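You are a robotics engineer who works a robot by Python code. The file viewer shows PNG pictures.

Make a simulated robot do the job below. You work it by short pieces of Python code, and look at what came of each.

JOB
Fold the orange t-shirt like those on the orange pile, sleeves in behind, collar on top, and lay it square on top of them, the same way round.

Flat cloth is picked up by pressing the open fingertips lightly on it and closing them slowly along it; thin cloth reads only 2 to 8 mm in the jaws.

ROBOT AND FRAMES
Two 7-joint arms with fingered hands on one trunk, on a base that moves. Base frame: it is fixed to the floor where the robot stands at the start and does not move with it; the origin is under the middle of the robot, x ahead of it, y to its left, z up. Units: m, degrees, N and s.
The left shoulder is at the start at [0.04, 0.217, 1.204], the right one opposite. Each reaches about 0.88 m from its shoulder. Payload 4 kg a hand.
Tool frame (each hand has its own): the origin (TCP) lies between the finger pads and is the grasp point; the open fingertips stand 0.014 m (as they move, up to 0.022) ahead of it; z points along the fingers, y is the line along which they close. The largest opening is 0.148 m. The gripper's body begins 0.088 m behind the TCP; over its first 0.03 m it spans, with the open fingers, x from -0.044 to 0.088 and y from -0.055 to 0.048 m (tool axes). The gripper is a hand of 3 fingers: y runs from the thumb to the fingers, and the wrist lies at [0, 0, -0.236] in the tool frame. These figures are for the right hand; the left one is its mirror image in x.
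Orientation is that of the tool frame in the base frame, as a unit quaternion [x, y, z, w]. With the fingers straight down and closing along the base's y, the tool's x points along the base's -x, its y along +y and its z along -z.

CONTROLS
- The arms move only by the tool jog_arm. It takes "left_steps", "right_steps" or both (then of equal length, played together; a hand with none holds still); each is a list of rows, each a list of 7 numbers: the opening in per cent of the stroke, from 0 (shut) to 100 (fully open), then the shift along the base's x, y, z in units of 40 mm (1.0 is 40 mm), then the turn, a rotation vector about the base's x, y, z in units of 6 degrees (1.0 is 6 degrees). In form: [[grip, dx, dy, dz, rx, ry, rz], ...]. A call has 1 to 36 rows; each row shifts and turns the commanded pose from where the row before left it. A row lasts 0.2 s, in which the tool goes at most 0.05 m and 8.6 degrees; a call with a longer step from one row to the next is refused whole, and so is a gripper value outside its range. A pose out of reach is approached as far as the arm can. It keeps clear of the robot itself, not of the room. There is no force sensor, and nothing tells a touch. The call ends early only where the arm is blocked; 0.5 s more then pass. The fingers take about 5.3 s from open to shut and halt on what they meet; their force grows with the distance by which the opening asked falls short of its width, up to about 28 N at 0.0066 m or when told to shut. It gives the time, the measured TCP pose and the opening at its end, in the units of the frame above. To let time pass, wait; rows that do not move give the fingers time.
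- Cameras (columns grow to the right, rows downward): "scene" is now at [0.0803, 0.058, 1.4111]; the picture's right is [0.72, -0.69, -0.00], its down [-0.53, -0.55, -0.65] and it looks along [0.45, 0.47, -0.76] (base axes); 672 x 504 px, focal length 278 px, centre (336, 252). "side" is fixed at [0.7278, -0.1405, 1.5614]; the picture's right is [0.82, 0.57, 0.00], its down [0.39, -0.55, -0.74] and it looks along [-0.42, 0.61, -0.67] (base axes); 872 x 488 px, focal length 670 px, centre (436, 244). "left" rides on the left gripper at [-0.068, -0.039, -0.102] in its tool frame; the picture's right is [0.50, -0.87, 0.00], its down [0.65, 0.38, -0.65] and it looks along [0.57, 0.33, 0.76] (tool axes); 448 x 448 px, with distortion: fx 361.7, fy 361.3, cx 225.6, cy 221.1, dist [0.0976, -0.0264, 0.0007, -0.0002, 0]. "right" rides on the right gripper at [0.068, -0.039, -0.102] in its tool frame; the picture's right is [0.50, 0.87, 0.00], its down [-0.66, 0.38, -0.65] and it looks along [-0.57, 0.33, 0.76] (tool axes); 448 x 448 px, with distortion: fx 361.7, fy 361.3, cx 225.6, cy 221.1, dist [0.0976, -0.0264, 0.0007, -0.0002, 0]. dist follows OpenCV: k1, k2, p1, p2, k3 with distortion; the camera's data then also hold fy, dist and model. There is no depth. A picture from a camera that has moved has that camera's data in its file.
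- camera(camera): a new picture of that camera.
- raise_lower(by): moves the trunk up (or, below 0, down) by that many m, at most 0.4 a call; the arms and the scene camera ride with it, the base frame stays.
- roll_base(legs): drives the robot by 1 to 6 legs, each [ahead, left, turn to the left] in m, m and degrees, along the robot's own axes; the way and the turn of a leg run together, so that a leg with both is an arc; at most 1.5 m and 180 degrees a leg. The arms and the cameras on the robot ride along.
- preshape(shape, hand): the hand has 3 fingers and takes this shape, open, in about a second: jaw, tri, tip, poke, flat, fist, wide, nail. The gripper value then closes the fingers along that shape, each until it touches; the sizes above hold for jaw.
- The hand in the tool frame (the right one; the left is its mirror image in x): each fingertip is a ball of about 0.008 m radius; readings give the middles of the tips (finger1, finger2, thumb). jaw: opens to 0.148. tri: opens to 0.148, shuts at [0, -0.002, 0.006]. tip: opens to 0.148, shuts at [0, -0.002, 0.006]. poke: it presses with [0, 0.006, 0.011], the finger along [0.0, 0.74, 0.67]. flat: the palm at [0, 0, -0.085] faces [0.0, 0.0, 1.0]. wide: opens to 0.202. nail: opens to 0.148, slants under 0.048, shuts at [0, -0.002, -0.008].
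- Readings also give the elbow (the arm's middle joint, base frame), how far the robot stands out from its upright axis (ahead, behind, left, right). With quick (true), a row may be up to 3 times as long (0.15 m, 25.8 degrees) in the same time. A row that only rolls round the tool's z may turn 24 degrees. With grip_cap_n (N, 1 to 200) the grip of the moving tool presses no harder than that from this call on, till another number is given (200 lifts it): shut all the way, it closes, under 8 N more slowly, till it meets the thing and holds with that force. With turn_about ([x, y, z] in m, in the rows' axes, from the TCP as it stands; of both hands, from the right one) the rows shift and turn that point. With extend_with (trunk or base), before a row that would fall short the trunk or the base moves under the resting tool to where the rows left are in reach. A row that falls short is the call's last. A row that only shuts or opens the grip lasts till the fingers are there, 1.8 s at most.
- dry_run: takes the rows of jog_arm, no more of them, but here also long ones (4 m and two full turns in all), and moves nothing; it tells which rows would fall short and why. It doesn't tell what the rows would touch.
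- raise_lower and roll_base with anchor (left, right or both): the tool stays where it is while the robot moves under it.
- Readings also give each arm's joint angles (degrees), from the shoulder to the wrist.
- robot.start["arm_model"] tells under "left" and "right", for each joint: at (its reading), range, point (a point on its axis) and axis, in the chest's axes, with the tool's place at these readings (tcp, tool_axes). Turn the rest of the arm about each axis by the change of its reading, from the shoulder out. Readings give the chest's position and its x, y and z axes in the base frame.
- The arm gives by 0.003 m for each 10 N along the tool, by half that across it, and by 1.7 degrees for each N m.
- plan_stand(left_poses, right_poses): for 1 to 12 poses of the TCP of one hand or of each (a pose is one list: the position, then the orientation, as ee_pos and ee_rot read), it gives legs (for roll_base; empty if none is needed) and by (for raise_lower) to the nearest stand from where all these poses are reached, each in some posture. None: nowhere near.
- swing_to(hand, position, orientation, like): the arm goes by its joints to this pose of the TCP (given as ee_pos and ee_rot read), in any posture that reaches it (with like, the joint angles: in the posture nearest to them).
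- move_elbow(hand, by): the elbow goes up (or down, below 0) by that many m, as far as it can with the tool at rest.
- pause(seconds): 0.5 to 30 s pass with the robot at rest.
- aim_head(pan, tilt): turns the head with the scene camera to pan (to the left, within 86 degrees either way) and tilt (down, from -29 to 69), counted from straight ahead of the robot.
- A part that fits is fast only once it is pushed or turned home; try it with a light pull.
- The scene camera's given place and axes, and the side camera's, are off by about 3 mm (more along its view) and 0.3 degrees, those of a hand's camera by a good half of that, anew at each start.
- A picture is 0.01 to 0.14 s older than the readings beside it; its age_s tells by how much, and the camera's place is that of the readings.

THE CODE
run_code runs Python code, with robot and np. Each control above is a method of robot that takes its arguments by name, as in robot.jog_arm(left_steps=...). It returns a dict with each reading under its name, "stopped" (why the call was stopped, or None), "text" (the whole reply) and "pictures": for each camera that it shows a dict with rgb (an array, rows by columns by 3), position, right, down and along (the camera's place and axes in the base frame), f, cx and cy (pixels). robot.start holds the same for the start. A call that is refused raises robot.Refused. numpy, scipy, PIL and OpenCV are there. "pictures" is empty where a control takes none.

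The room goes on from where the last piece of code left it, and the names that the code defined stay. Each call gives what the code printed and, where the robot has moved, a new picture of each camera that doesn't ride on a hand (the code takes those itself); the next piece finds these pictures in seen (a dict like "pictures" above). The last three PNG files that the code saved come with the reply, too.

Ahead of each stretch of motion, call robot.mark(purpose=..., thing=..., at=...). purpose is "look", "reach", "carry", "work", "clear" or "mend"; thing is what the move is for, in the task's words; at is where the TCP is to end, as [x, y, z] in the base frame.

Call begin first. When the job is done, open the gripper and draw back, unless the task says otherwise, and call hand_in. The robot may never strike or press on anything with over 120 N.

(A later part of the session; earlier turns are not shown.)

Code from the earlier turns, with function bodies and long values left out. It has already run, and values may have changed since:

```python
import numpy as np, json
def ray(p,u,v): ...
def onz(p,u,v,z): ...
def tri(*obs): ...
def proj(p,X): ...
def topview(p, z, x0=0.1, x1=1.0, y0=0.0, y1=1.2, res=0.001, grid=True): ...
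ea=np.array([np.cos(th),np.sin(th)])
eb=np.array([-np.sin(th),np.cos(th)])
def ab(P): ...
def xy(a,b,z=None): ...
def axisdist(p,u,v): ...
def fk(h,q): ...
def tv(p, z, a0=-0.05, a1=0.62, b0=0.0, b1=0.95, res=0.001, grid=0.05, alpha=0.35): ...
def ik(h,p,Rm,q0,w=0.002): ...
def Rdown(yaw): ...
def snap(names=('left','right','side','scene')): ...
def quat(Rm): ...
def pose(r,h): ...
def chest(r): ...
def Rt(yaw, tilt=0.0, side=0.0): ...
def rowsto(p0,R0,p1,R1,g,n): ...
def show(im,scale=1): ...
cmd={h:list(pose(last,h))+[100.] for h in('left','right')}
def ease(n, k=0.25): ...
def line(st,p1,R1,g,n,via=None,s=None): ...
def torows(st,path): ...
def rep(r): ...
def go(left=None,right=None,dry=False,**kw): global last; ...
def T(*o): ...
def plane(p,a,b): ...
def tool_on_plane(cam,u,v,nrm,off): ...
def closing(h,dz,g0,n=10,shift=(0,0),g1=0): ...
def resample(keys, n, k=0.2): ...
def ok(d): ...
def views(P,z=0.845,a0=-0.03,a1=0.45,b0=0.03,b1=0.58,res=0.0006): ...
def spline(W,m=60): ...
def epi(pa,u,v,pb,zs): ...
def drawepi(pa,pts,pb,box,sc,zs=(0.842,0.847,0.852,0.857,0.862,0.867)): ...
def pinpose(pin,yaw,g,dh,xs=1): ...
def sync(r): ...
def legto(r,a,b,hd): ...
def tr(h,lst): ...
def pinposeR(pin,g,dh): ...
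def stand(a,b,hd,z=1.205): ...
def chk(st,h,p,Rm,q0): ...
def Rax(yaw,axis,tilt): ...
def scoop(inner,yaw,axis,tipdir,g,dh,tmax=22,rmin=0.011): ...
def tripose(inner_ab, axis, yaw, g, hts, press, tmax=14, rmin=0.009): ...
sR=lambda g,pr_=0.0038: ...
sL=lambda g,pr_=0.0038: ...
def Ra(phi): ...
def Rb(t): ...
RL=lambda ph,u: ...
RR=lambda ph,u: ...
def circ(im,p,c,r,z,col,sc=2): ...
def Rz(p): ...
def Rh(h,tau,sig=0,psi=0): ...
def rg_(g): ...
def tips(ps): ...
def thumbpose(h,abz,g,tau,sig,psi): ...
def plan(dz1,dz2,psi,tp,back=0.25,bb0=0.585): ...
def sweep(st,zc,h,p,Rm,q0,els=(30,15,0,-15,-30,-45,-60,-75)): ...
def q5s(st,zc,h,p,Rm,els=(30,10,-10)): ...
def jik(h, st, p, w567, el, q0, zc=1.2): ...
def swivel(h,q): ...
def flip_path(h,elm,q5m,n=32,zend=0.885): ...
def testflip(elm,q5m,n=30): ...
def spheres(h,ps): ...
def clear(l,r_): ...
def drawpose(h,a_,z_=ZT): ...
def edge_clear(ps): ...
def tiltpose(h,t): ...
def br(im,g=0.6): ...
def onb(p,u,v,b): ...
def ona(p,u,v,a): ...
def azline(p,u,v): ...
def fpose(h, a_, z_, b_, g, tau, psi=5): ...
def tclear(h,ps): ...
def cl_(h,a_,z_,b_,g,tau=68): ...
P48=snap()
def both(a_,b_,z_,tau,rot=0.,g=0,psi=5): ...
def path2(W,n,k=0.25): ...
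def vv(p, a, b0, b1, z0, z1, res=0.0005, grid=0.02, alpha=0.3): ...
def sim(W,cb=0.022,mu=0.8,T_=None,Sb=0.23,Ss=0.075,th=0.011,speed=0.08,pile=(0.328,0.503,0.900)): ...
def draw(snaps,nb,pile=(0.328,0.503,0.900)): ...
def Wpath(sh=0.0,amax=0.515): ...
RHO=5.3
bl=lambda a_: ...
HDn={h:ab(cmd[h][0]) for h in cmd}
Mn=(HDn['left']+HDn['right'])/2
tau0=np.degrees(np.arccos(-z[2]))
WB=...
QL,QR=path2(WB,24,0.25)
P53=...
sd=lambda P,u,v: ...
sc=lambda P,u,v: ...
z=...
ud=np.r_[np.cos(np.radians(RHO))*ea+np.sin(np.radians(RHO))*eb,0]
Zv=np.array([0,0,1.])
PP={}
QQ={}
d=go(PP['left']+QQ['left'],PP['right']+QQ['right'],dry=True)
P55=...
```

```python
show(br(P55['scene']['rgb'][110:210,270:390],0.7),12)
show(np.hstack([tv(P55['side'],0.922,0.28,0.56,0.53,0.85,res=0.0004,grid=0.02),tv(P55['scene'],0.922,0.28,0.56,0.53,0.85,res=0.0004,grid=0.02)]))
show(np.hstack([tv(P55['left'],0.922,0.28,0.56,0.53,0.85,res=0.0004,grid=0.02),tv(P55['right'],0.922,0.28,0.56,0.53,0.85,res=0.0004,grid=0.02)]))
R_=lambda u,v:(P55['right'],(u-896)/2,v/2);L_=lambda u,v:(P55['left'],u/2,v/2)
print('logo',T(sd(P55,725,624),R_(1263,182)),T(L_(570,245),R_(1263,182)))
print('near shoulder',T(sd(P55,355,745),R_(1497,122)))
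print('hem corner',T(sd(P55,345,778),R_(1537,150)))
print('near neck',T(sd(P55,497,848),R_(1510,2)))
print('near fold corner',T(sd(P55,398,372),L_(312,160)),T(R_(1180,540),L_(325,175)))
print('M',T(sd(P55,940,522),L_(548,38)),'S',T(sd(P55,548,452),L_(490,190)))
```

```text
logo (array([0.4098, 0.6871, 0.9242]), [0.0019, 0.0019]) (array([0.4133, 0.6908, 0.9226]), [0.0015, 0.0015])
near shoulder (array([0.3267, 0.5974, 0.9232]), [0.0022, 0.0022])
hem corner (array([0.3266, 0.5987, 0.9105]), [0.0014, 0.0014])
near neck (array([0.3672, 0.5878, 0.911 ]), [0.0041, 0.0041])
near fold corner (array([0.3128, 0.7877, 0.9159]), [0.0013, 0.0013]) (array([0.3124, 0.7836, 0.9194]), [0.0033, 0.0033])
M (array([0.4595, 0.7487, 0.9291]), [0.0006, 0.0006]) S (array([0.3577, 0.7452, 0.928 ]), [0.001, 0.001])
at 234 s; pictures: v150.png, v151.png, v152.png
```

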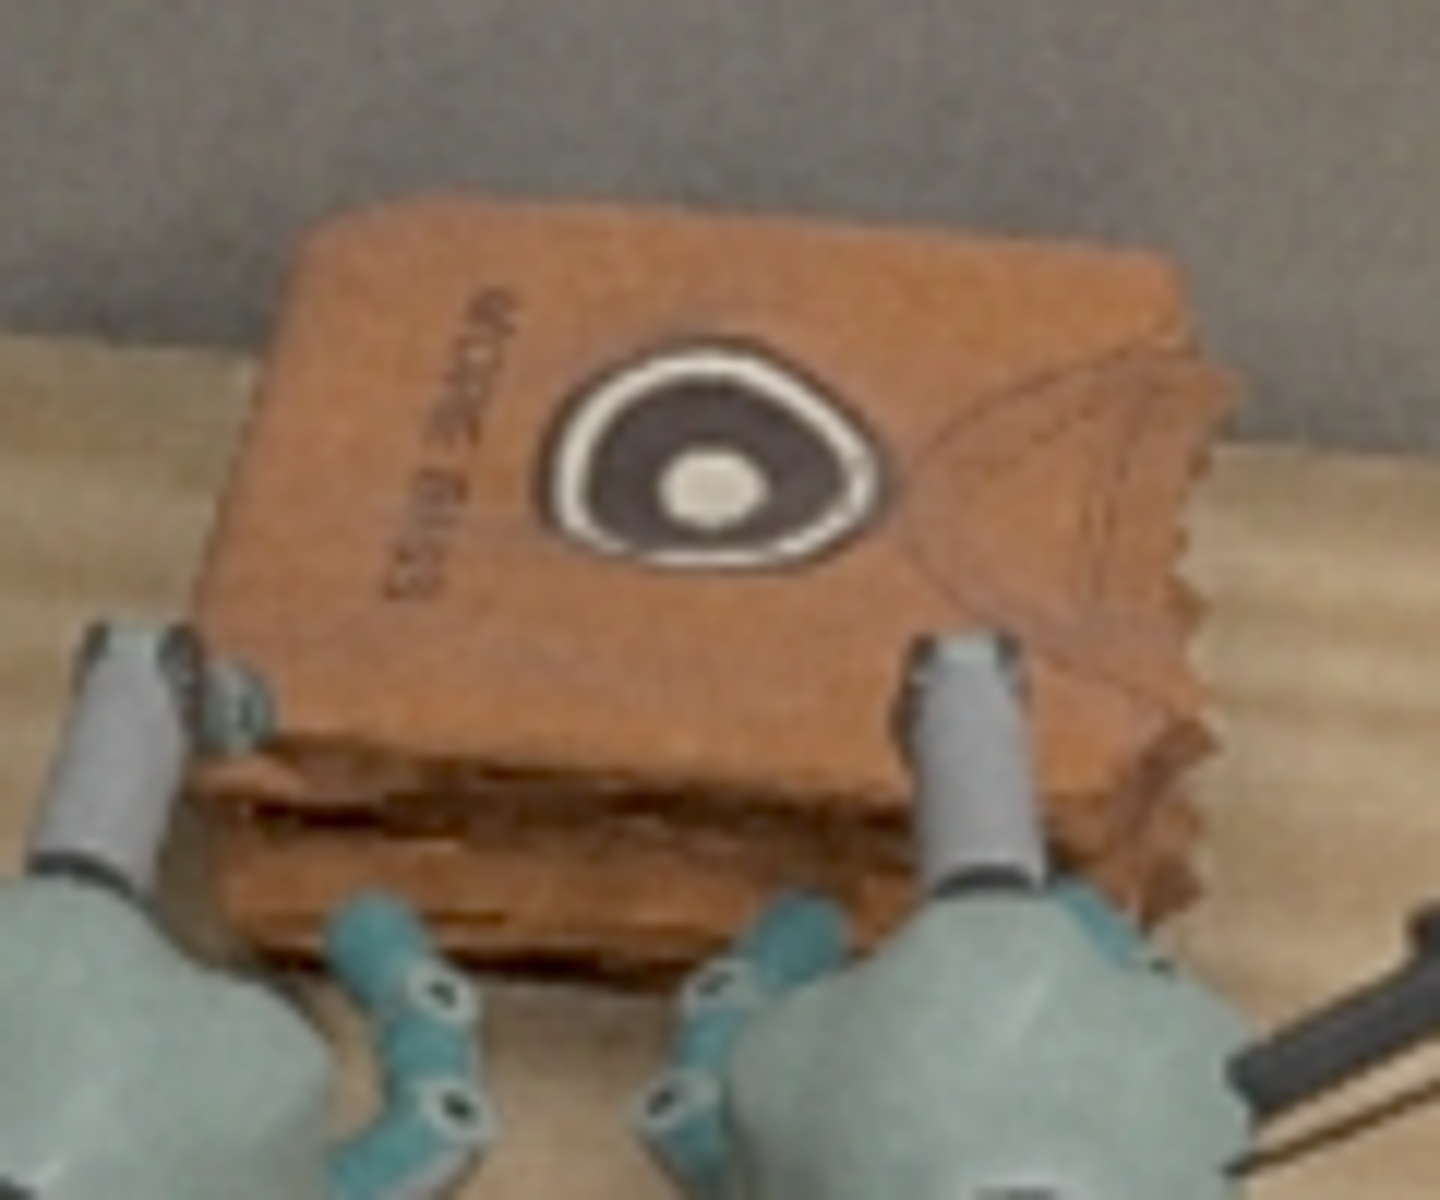

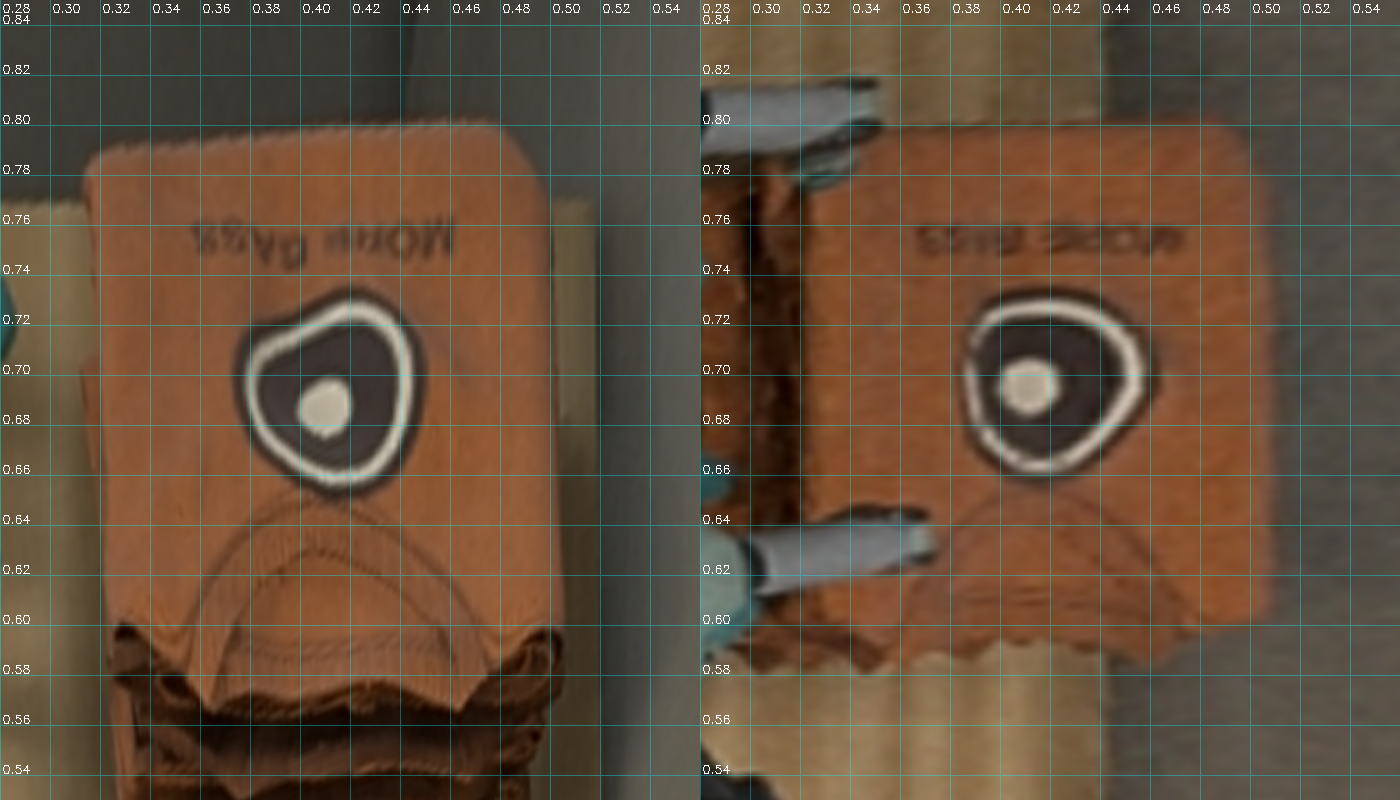

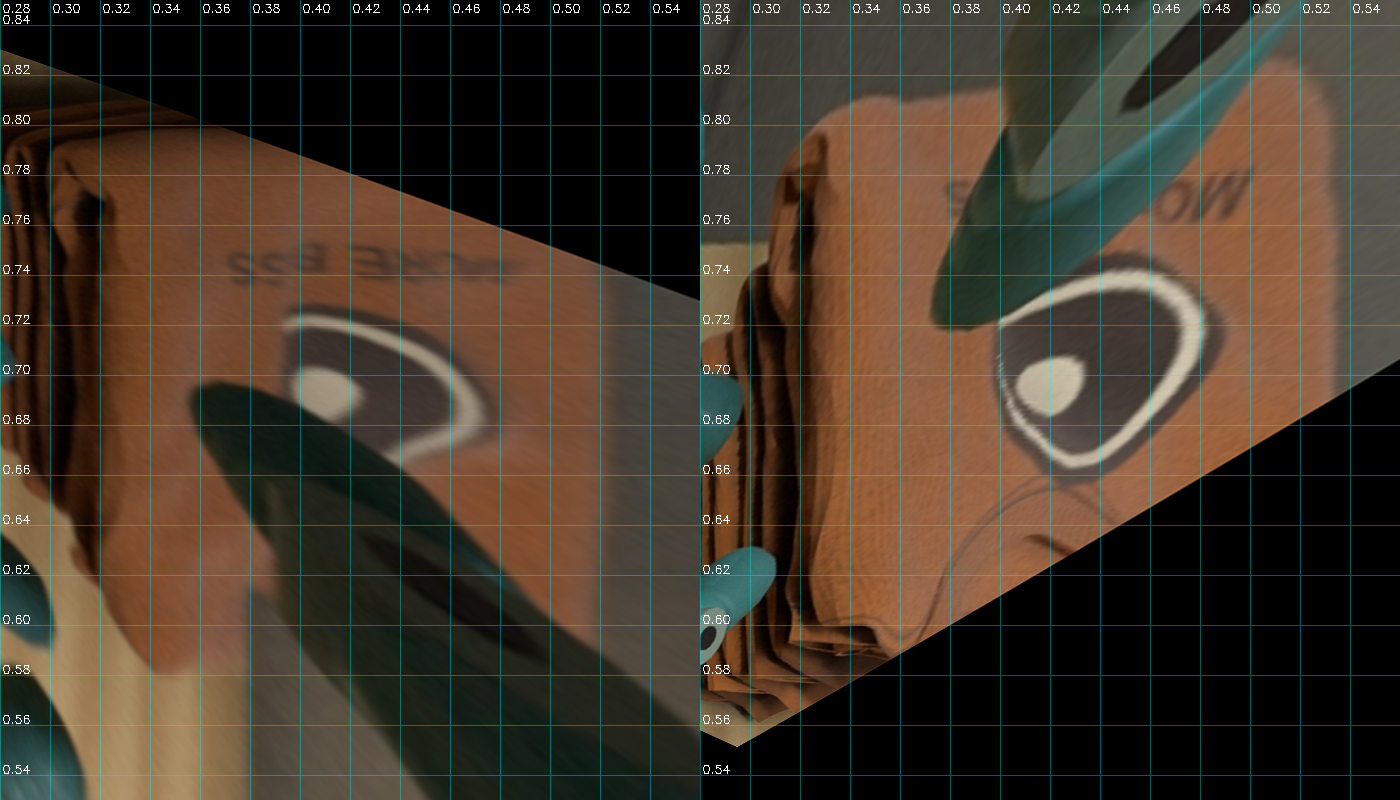

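```python
E={'left':xy(0.20,0.80,1.07),'right':xy(0.235,0.54,1.07)};PP={}
for h in E:
    PP[h]=line(cmd[h],E[h],Rz(8)@Rh(h,60,0,8),27,13)
    for i,ps in enumerate(PP[h]): ps[2]=float(min(75,27+3.7*(i+1)))
print([round(clear(l,r_),3) for l,r_ in zip(PP['left'],PP['right'])])
d=go(PP['left'],PP['right'],dry=True)
if ok(d):
    robot.mark(purpose='clear',thing='folded orange t-shirt',at=E['right'].tolist())
    r=go(PP['left'],PP['right'])
    P56=snap();show(br(np.hstack([P56['left']['rgb'],P56['right']['rgb']]),0.7),2)
    show(br(P56['side']['rgb'][90:290,630:860],0.75),6);show(br(P56['scene']['rgb'][110:210,270:390],0.7),11)
    dd=np.abs(P56['side']['rgb'][120:275,670:815].astype(float)-P55['side']['rgb'][120:275,670:815]).mean();print('change on the pile since release',dd)
```

```text
[0.028, 0.034, 0.043, 0.054, 0.065, 0.076, 0.087, 0.098, 0.109, 0.12, 0.13, 0.133, 0.132]
left_steps 13 max step 0.012337238680563434 1.218780107026455
right_steps 13 max step 0.013746423034872605 1.329974210659718
left hand would fall short: row 13 (row 13: joint 4 at its end (1 is at the shoulder); short by 0.005 m and 0.0 degrees; the last pose is in reach with the trunk moved by -0.05 m; with extend_with the robot looks for a place from which the rows are in reach)
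left fingertips at the last pose, as now bent (base frame): [[0.392, 0.938, 1.055], [0.403, 0.891, 1.055], [0.418, 0.919, 1.092]]
right fingertips at the last pose, as now bent (base frame): [[0.499, 0.647, 1.055], [0.476, 0.689, 1.055], [0.506, 0.678, 1.092]]
at 234 s; pictures: scene, side
```

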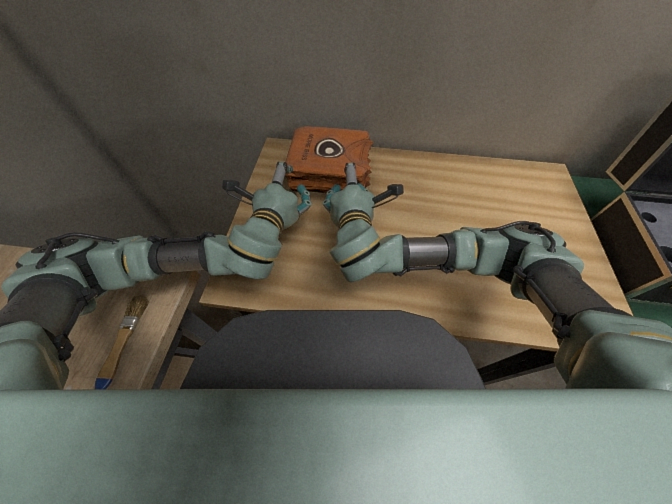

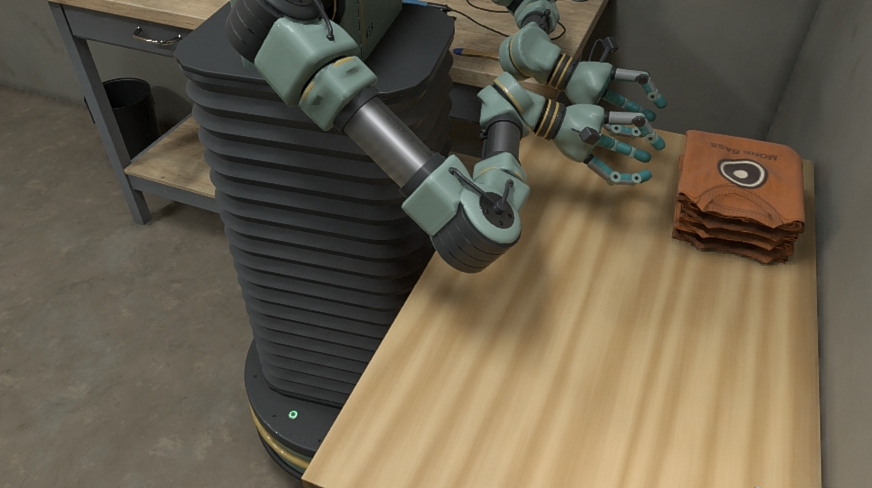

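```python
E={'left':xy(0.205,0.785,1.07),'right':xy(0.23,0.545,1.07)};PP={}
for h in E:
    PP[h]=line(cmd[h],E[h],Rz(8)@Rh(h,42,0,8),27,13)
    for i,ps in enumerate(PP[h]): ps[2]=float(min(75,27+3.7*(i+1)))
print(min(clear(l,r_) for l,r_ in zip(PP['left'],PP['right'])))
d=go(PP['left'],PP['right'],dry=True)
if ok(d):
    robot.mark(purpose='clear',thing='folded orange t-shirt',at=E['right'].tolist())
    r=go(PP['left'],PP['right'])
    P56=snap();show(br(np.hstack([P56['left']['rgb'],P56['right']['rgb']]),0.7),2)
    show(br(P56['side']['rgb'][90:290,630:860],0.75),6);show(br(P56['scene']['rgb'][110:210,270:390],0.7),11)
    print('logo now',ab(onz(P56['side'],*[float(v) for v in (620+725/6,70+624/6)],0.924)),'picture change on the pile',np.abs(P56['side']['rgb'][135:265,690:805].astype(float)-P55['side']['rgb'][135:265,690:805]).mean())
```

```text
0.027069892619431334
left_steps 13 max step 0.011775299855157878 2.905684267716187
right_steps 13 max step 0.013585522104701035 2.9530748599791052
every row is in reach
left fingertips at the last pose, as now bent (base frame): [[0.396, 0.923, 1.056], [0.406, 0.876, 1.056], [0.431, 0.906, 1.085]]
right fingertips at the last pose, as now bent (base frame): [[0.489, 0.648, 1.056], [0.466, 0.69, 1.056], [0.505, 0.684, 1.085]]
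t 237.3 stopped None robot [-0.2792  0.5812] 20.4 chest z 1.2037
left ab [0.2037 0.7839 1.0699] err [-1.3071 -1.0524 -0.1   ] rot err 0.3 w 0.11 q [80.8, 38.6, -68.6, 134.1, 96.2, -124.4, -60.1] elb [-0.0034  1.0461  1.167 ]
   tips [[-0.055, 0.0326, 0.0051], [0.055, 0.0318, 0.0059], [0.0007, -0.0633, 0.0062]] z [1.0445, 1.044, 1.1078]
right ab [0.2296 0.5434 1.0699] err [-0.3636 -1.6356 -0.1   ] rot err 0.3 w 0.1088 q [75.5, 32.0, -62.1, 134.5, 102.9, -138.3, -51.3] elb [0.1259 0.2467 1.1371]
   tips [[0.0545, 0.0311, 0.0059], [-0.0542, 0.0314, 0.0057], [-0.0004, -0.0632, 0.006]] z [1.0445, 1.0449, 1.1077]
logo now [0.4095 0.684  0.924 ] picture change on the pile 3.0108361204013376
at 237 s; pictures: scene, side, v153.png, v154.png, v155.png
```

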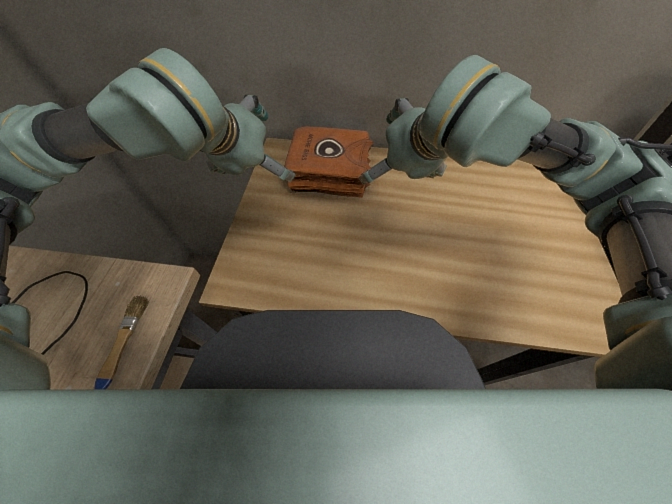

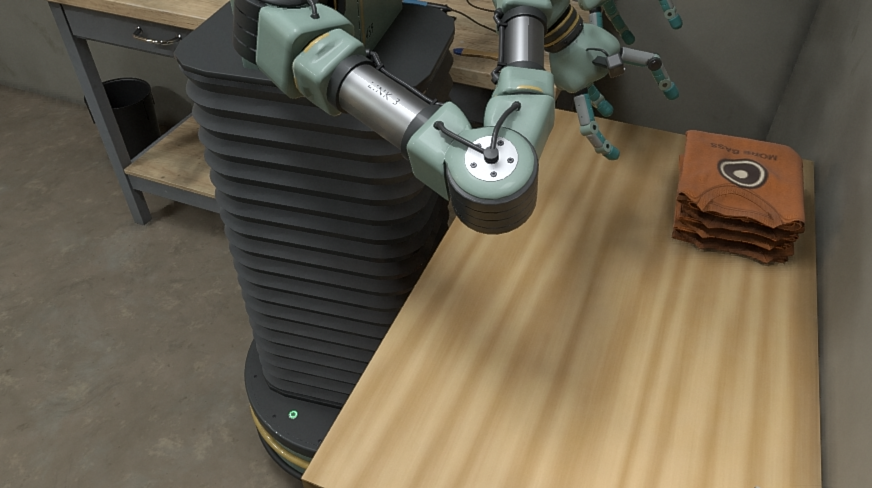

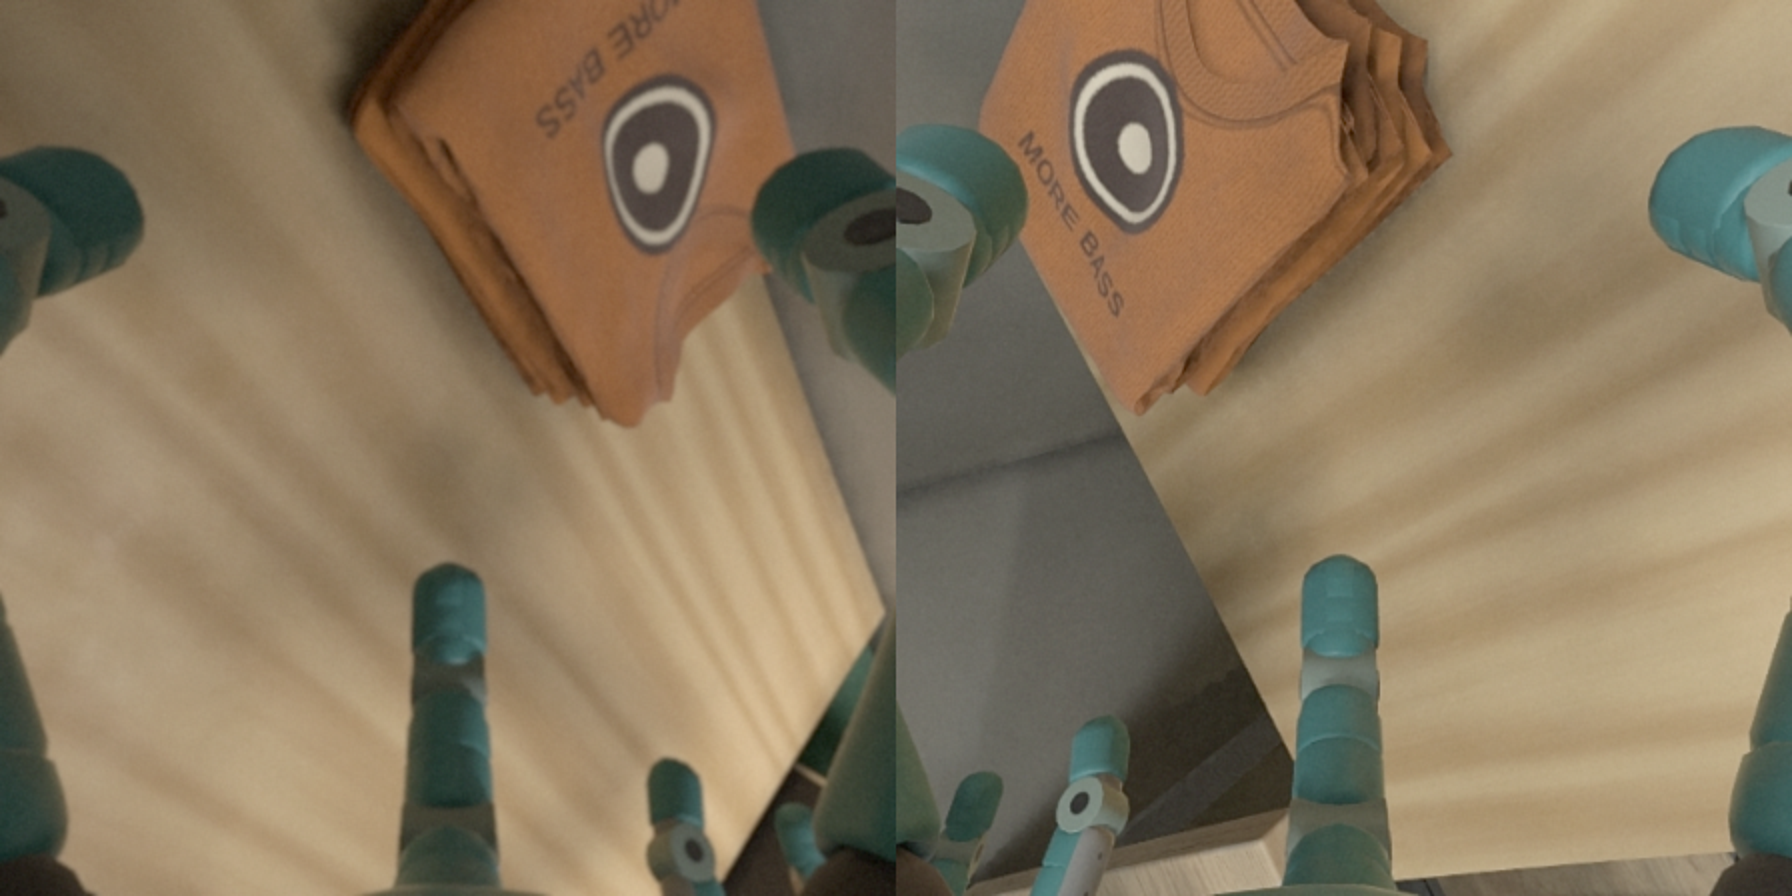

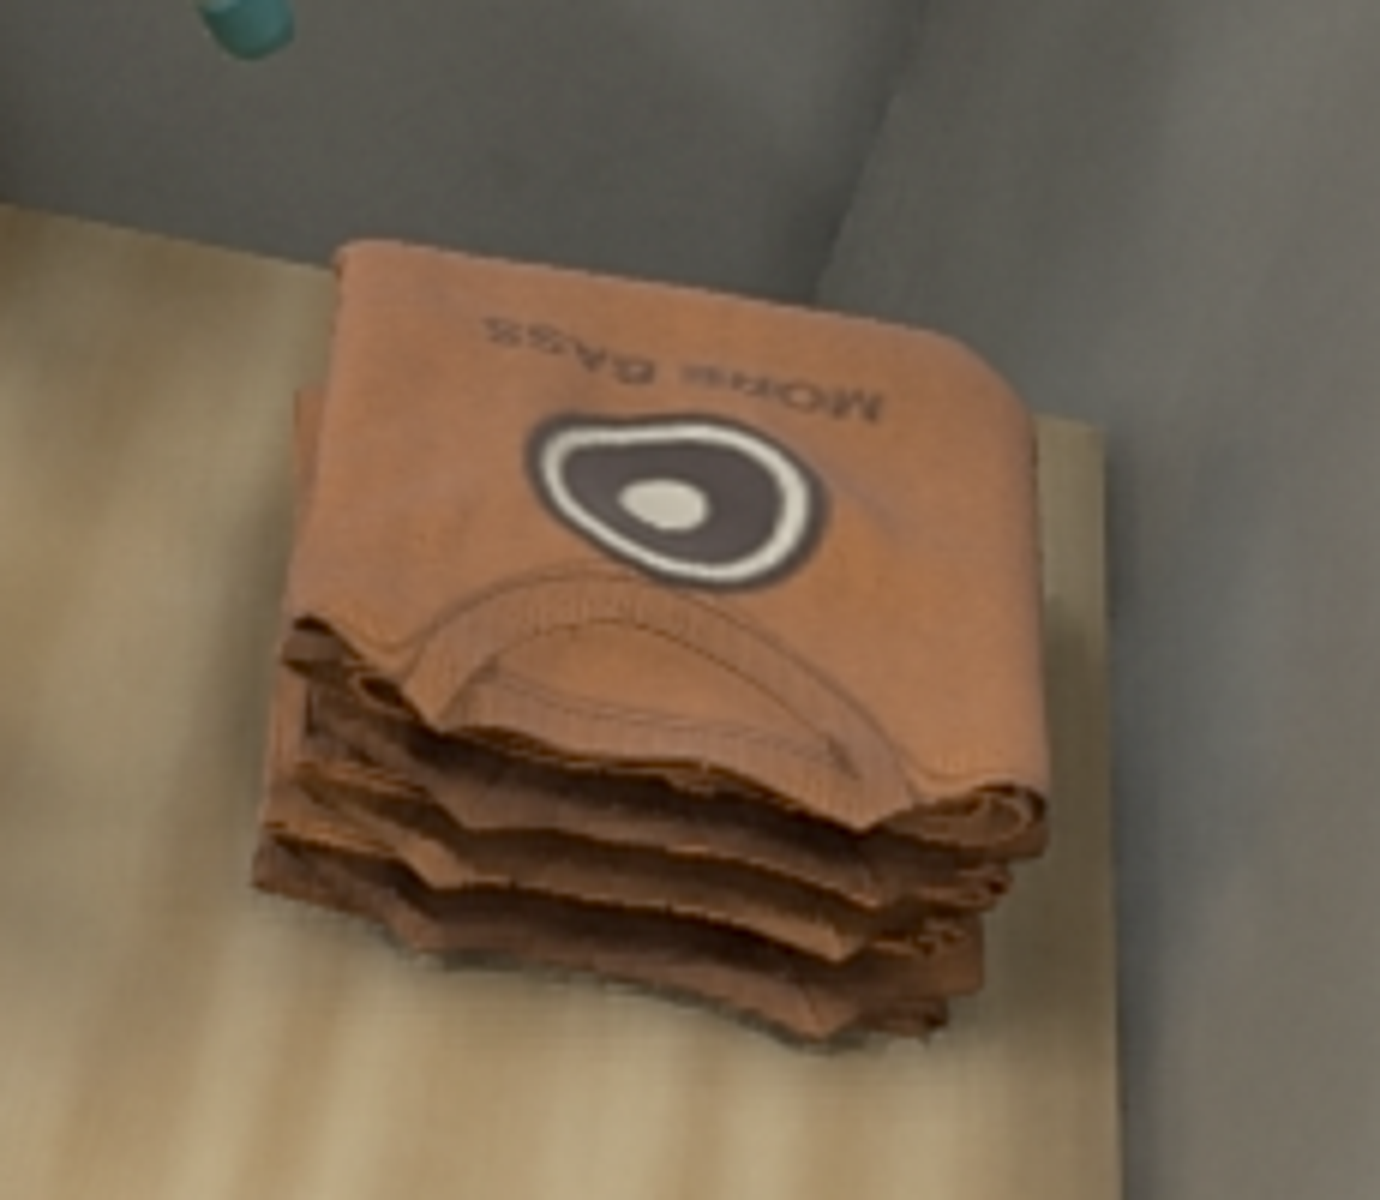

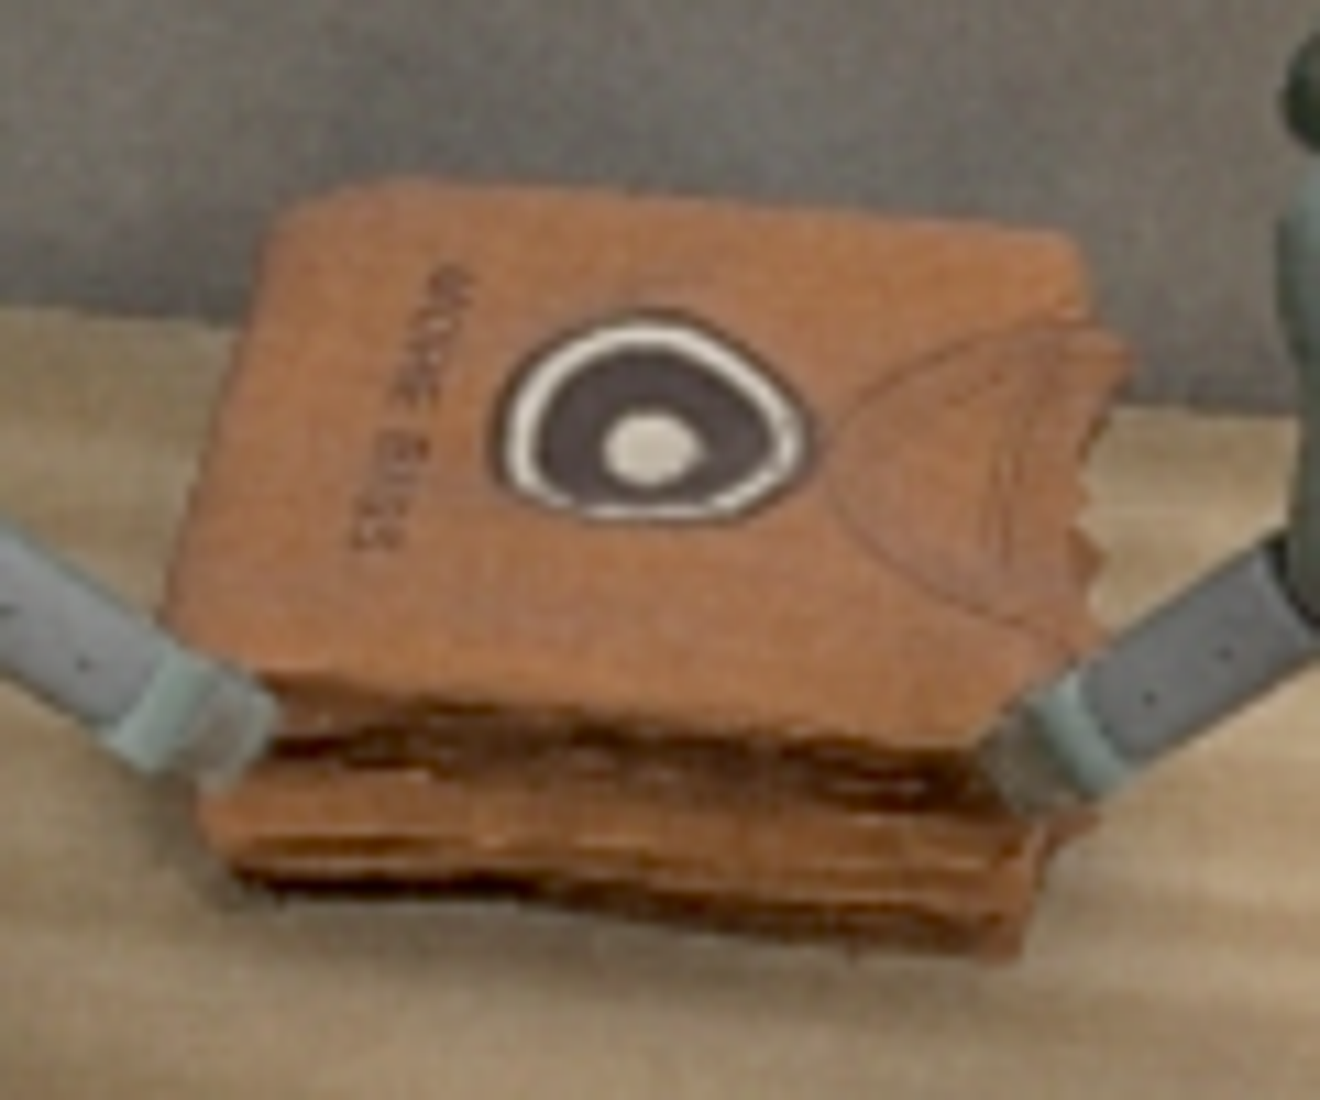

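Request:
hand_in()

```text
Handed in.
```

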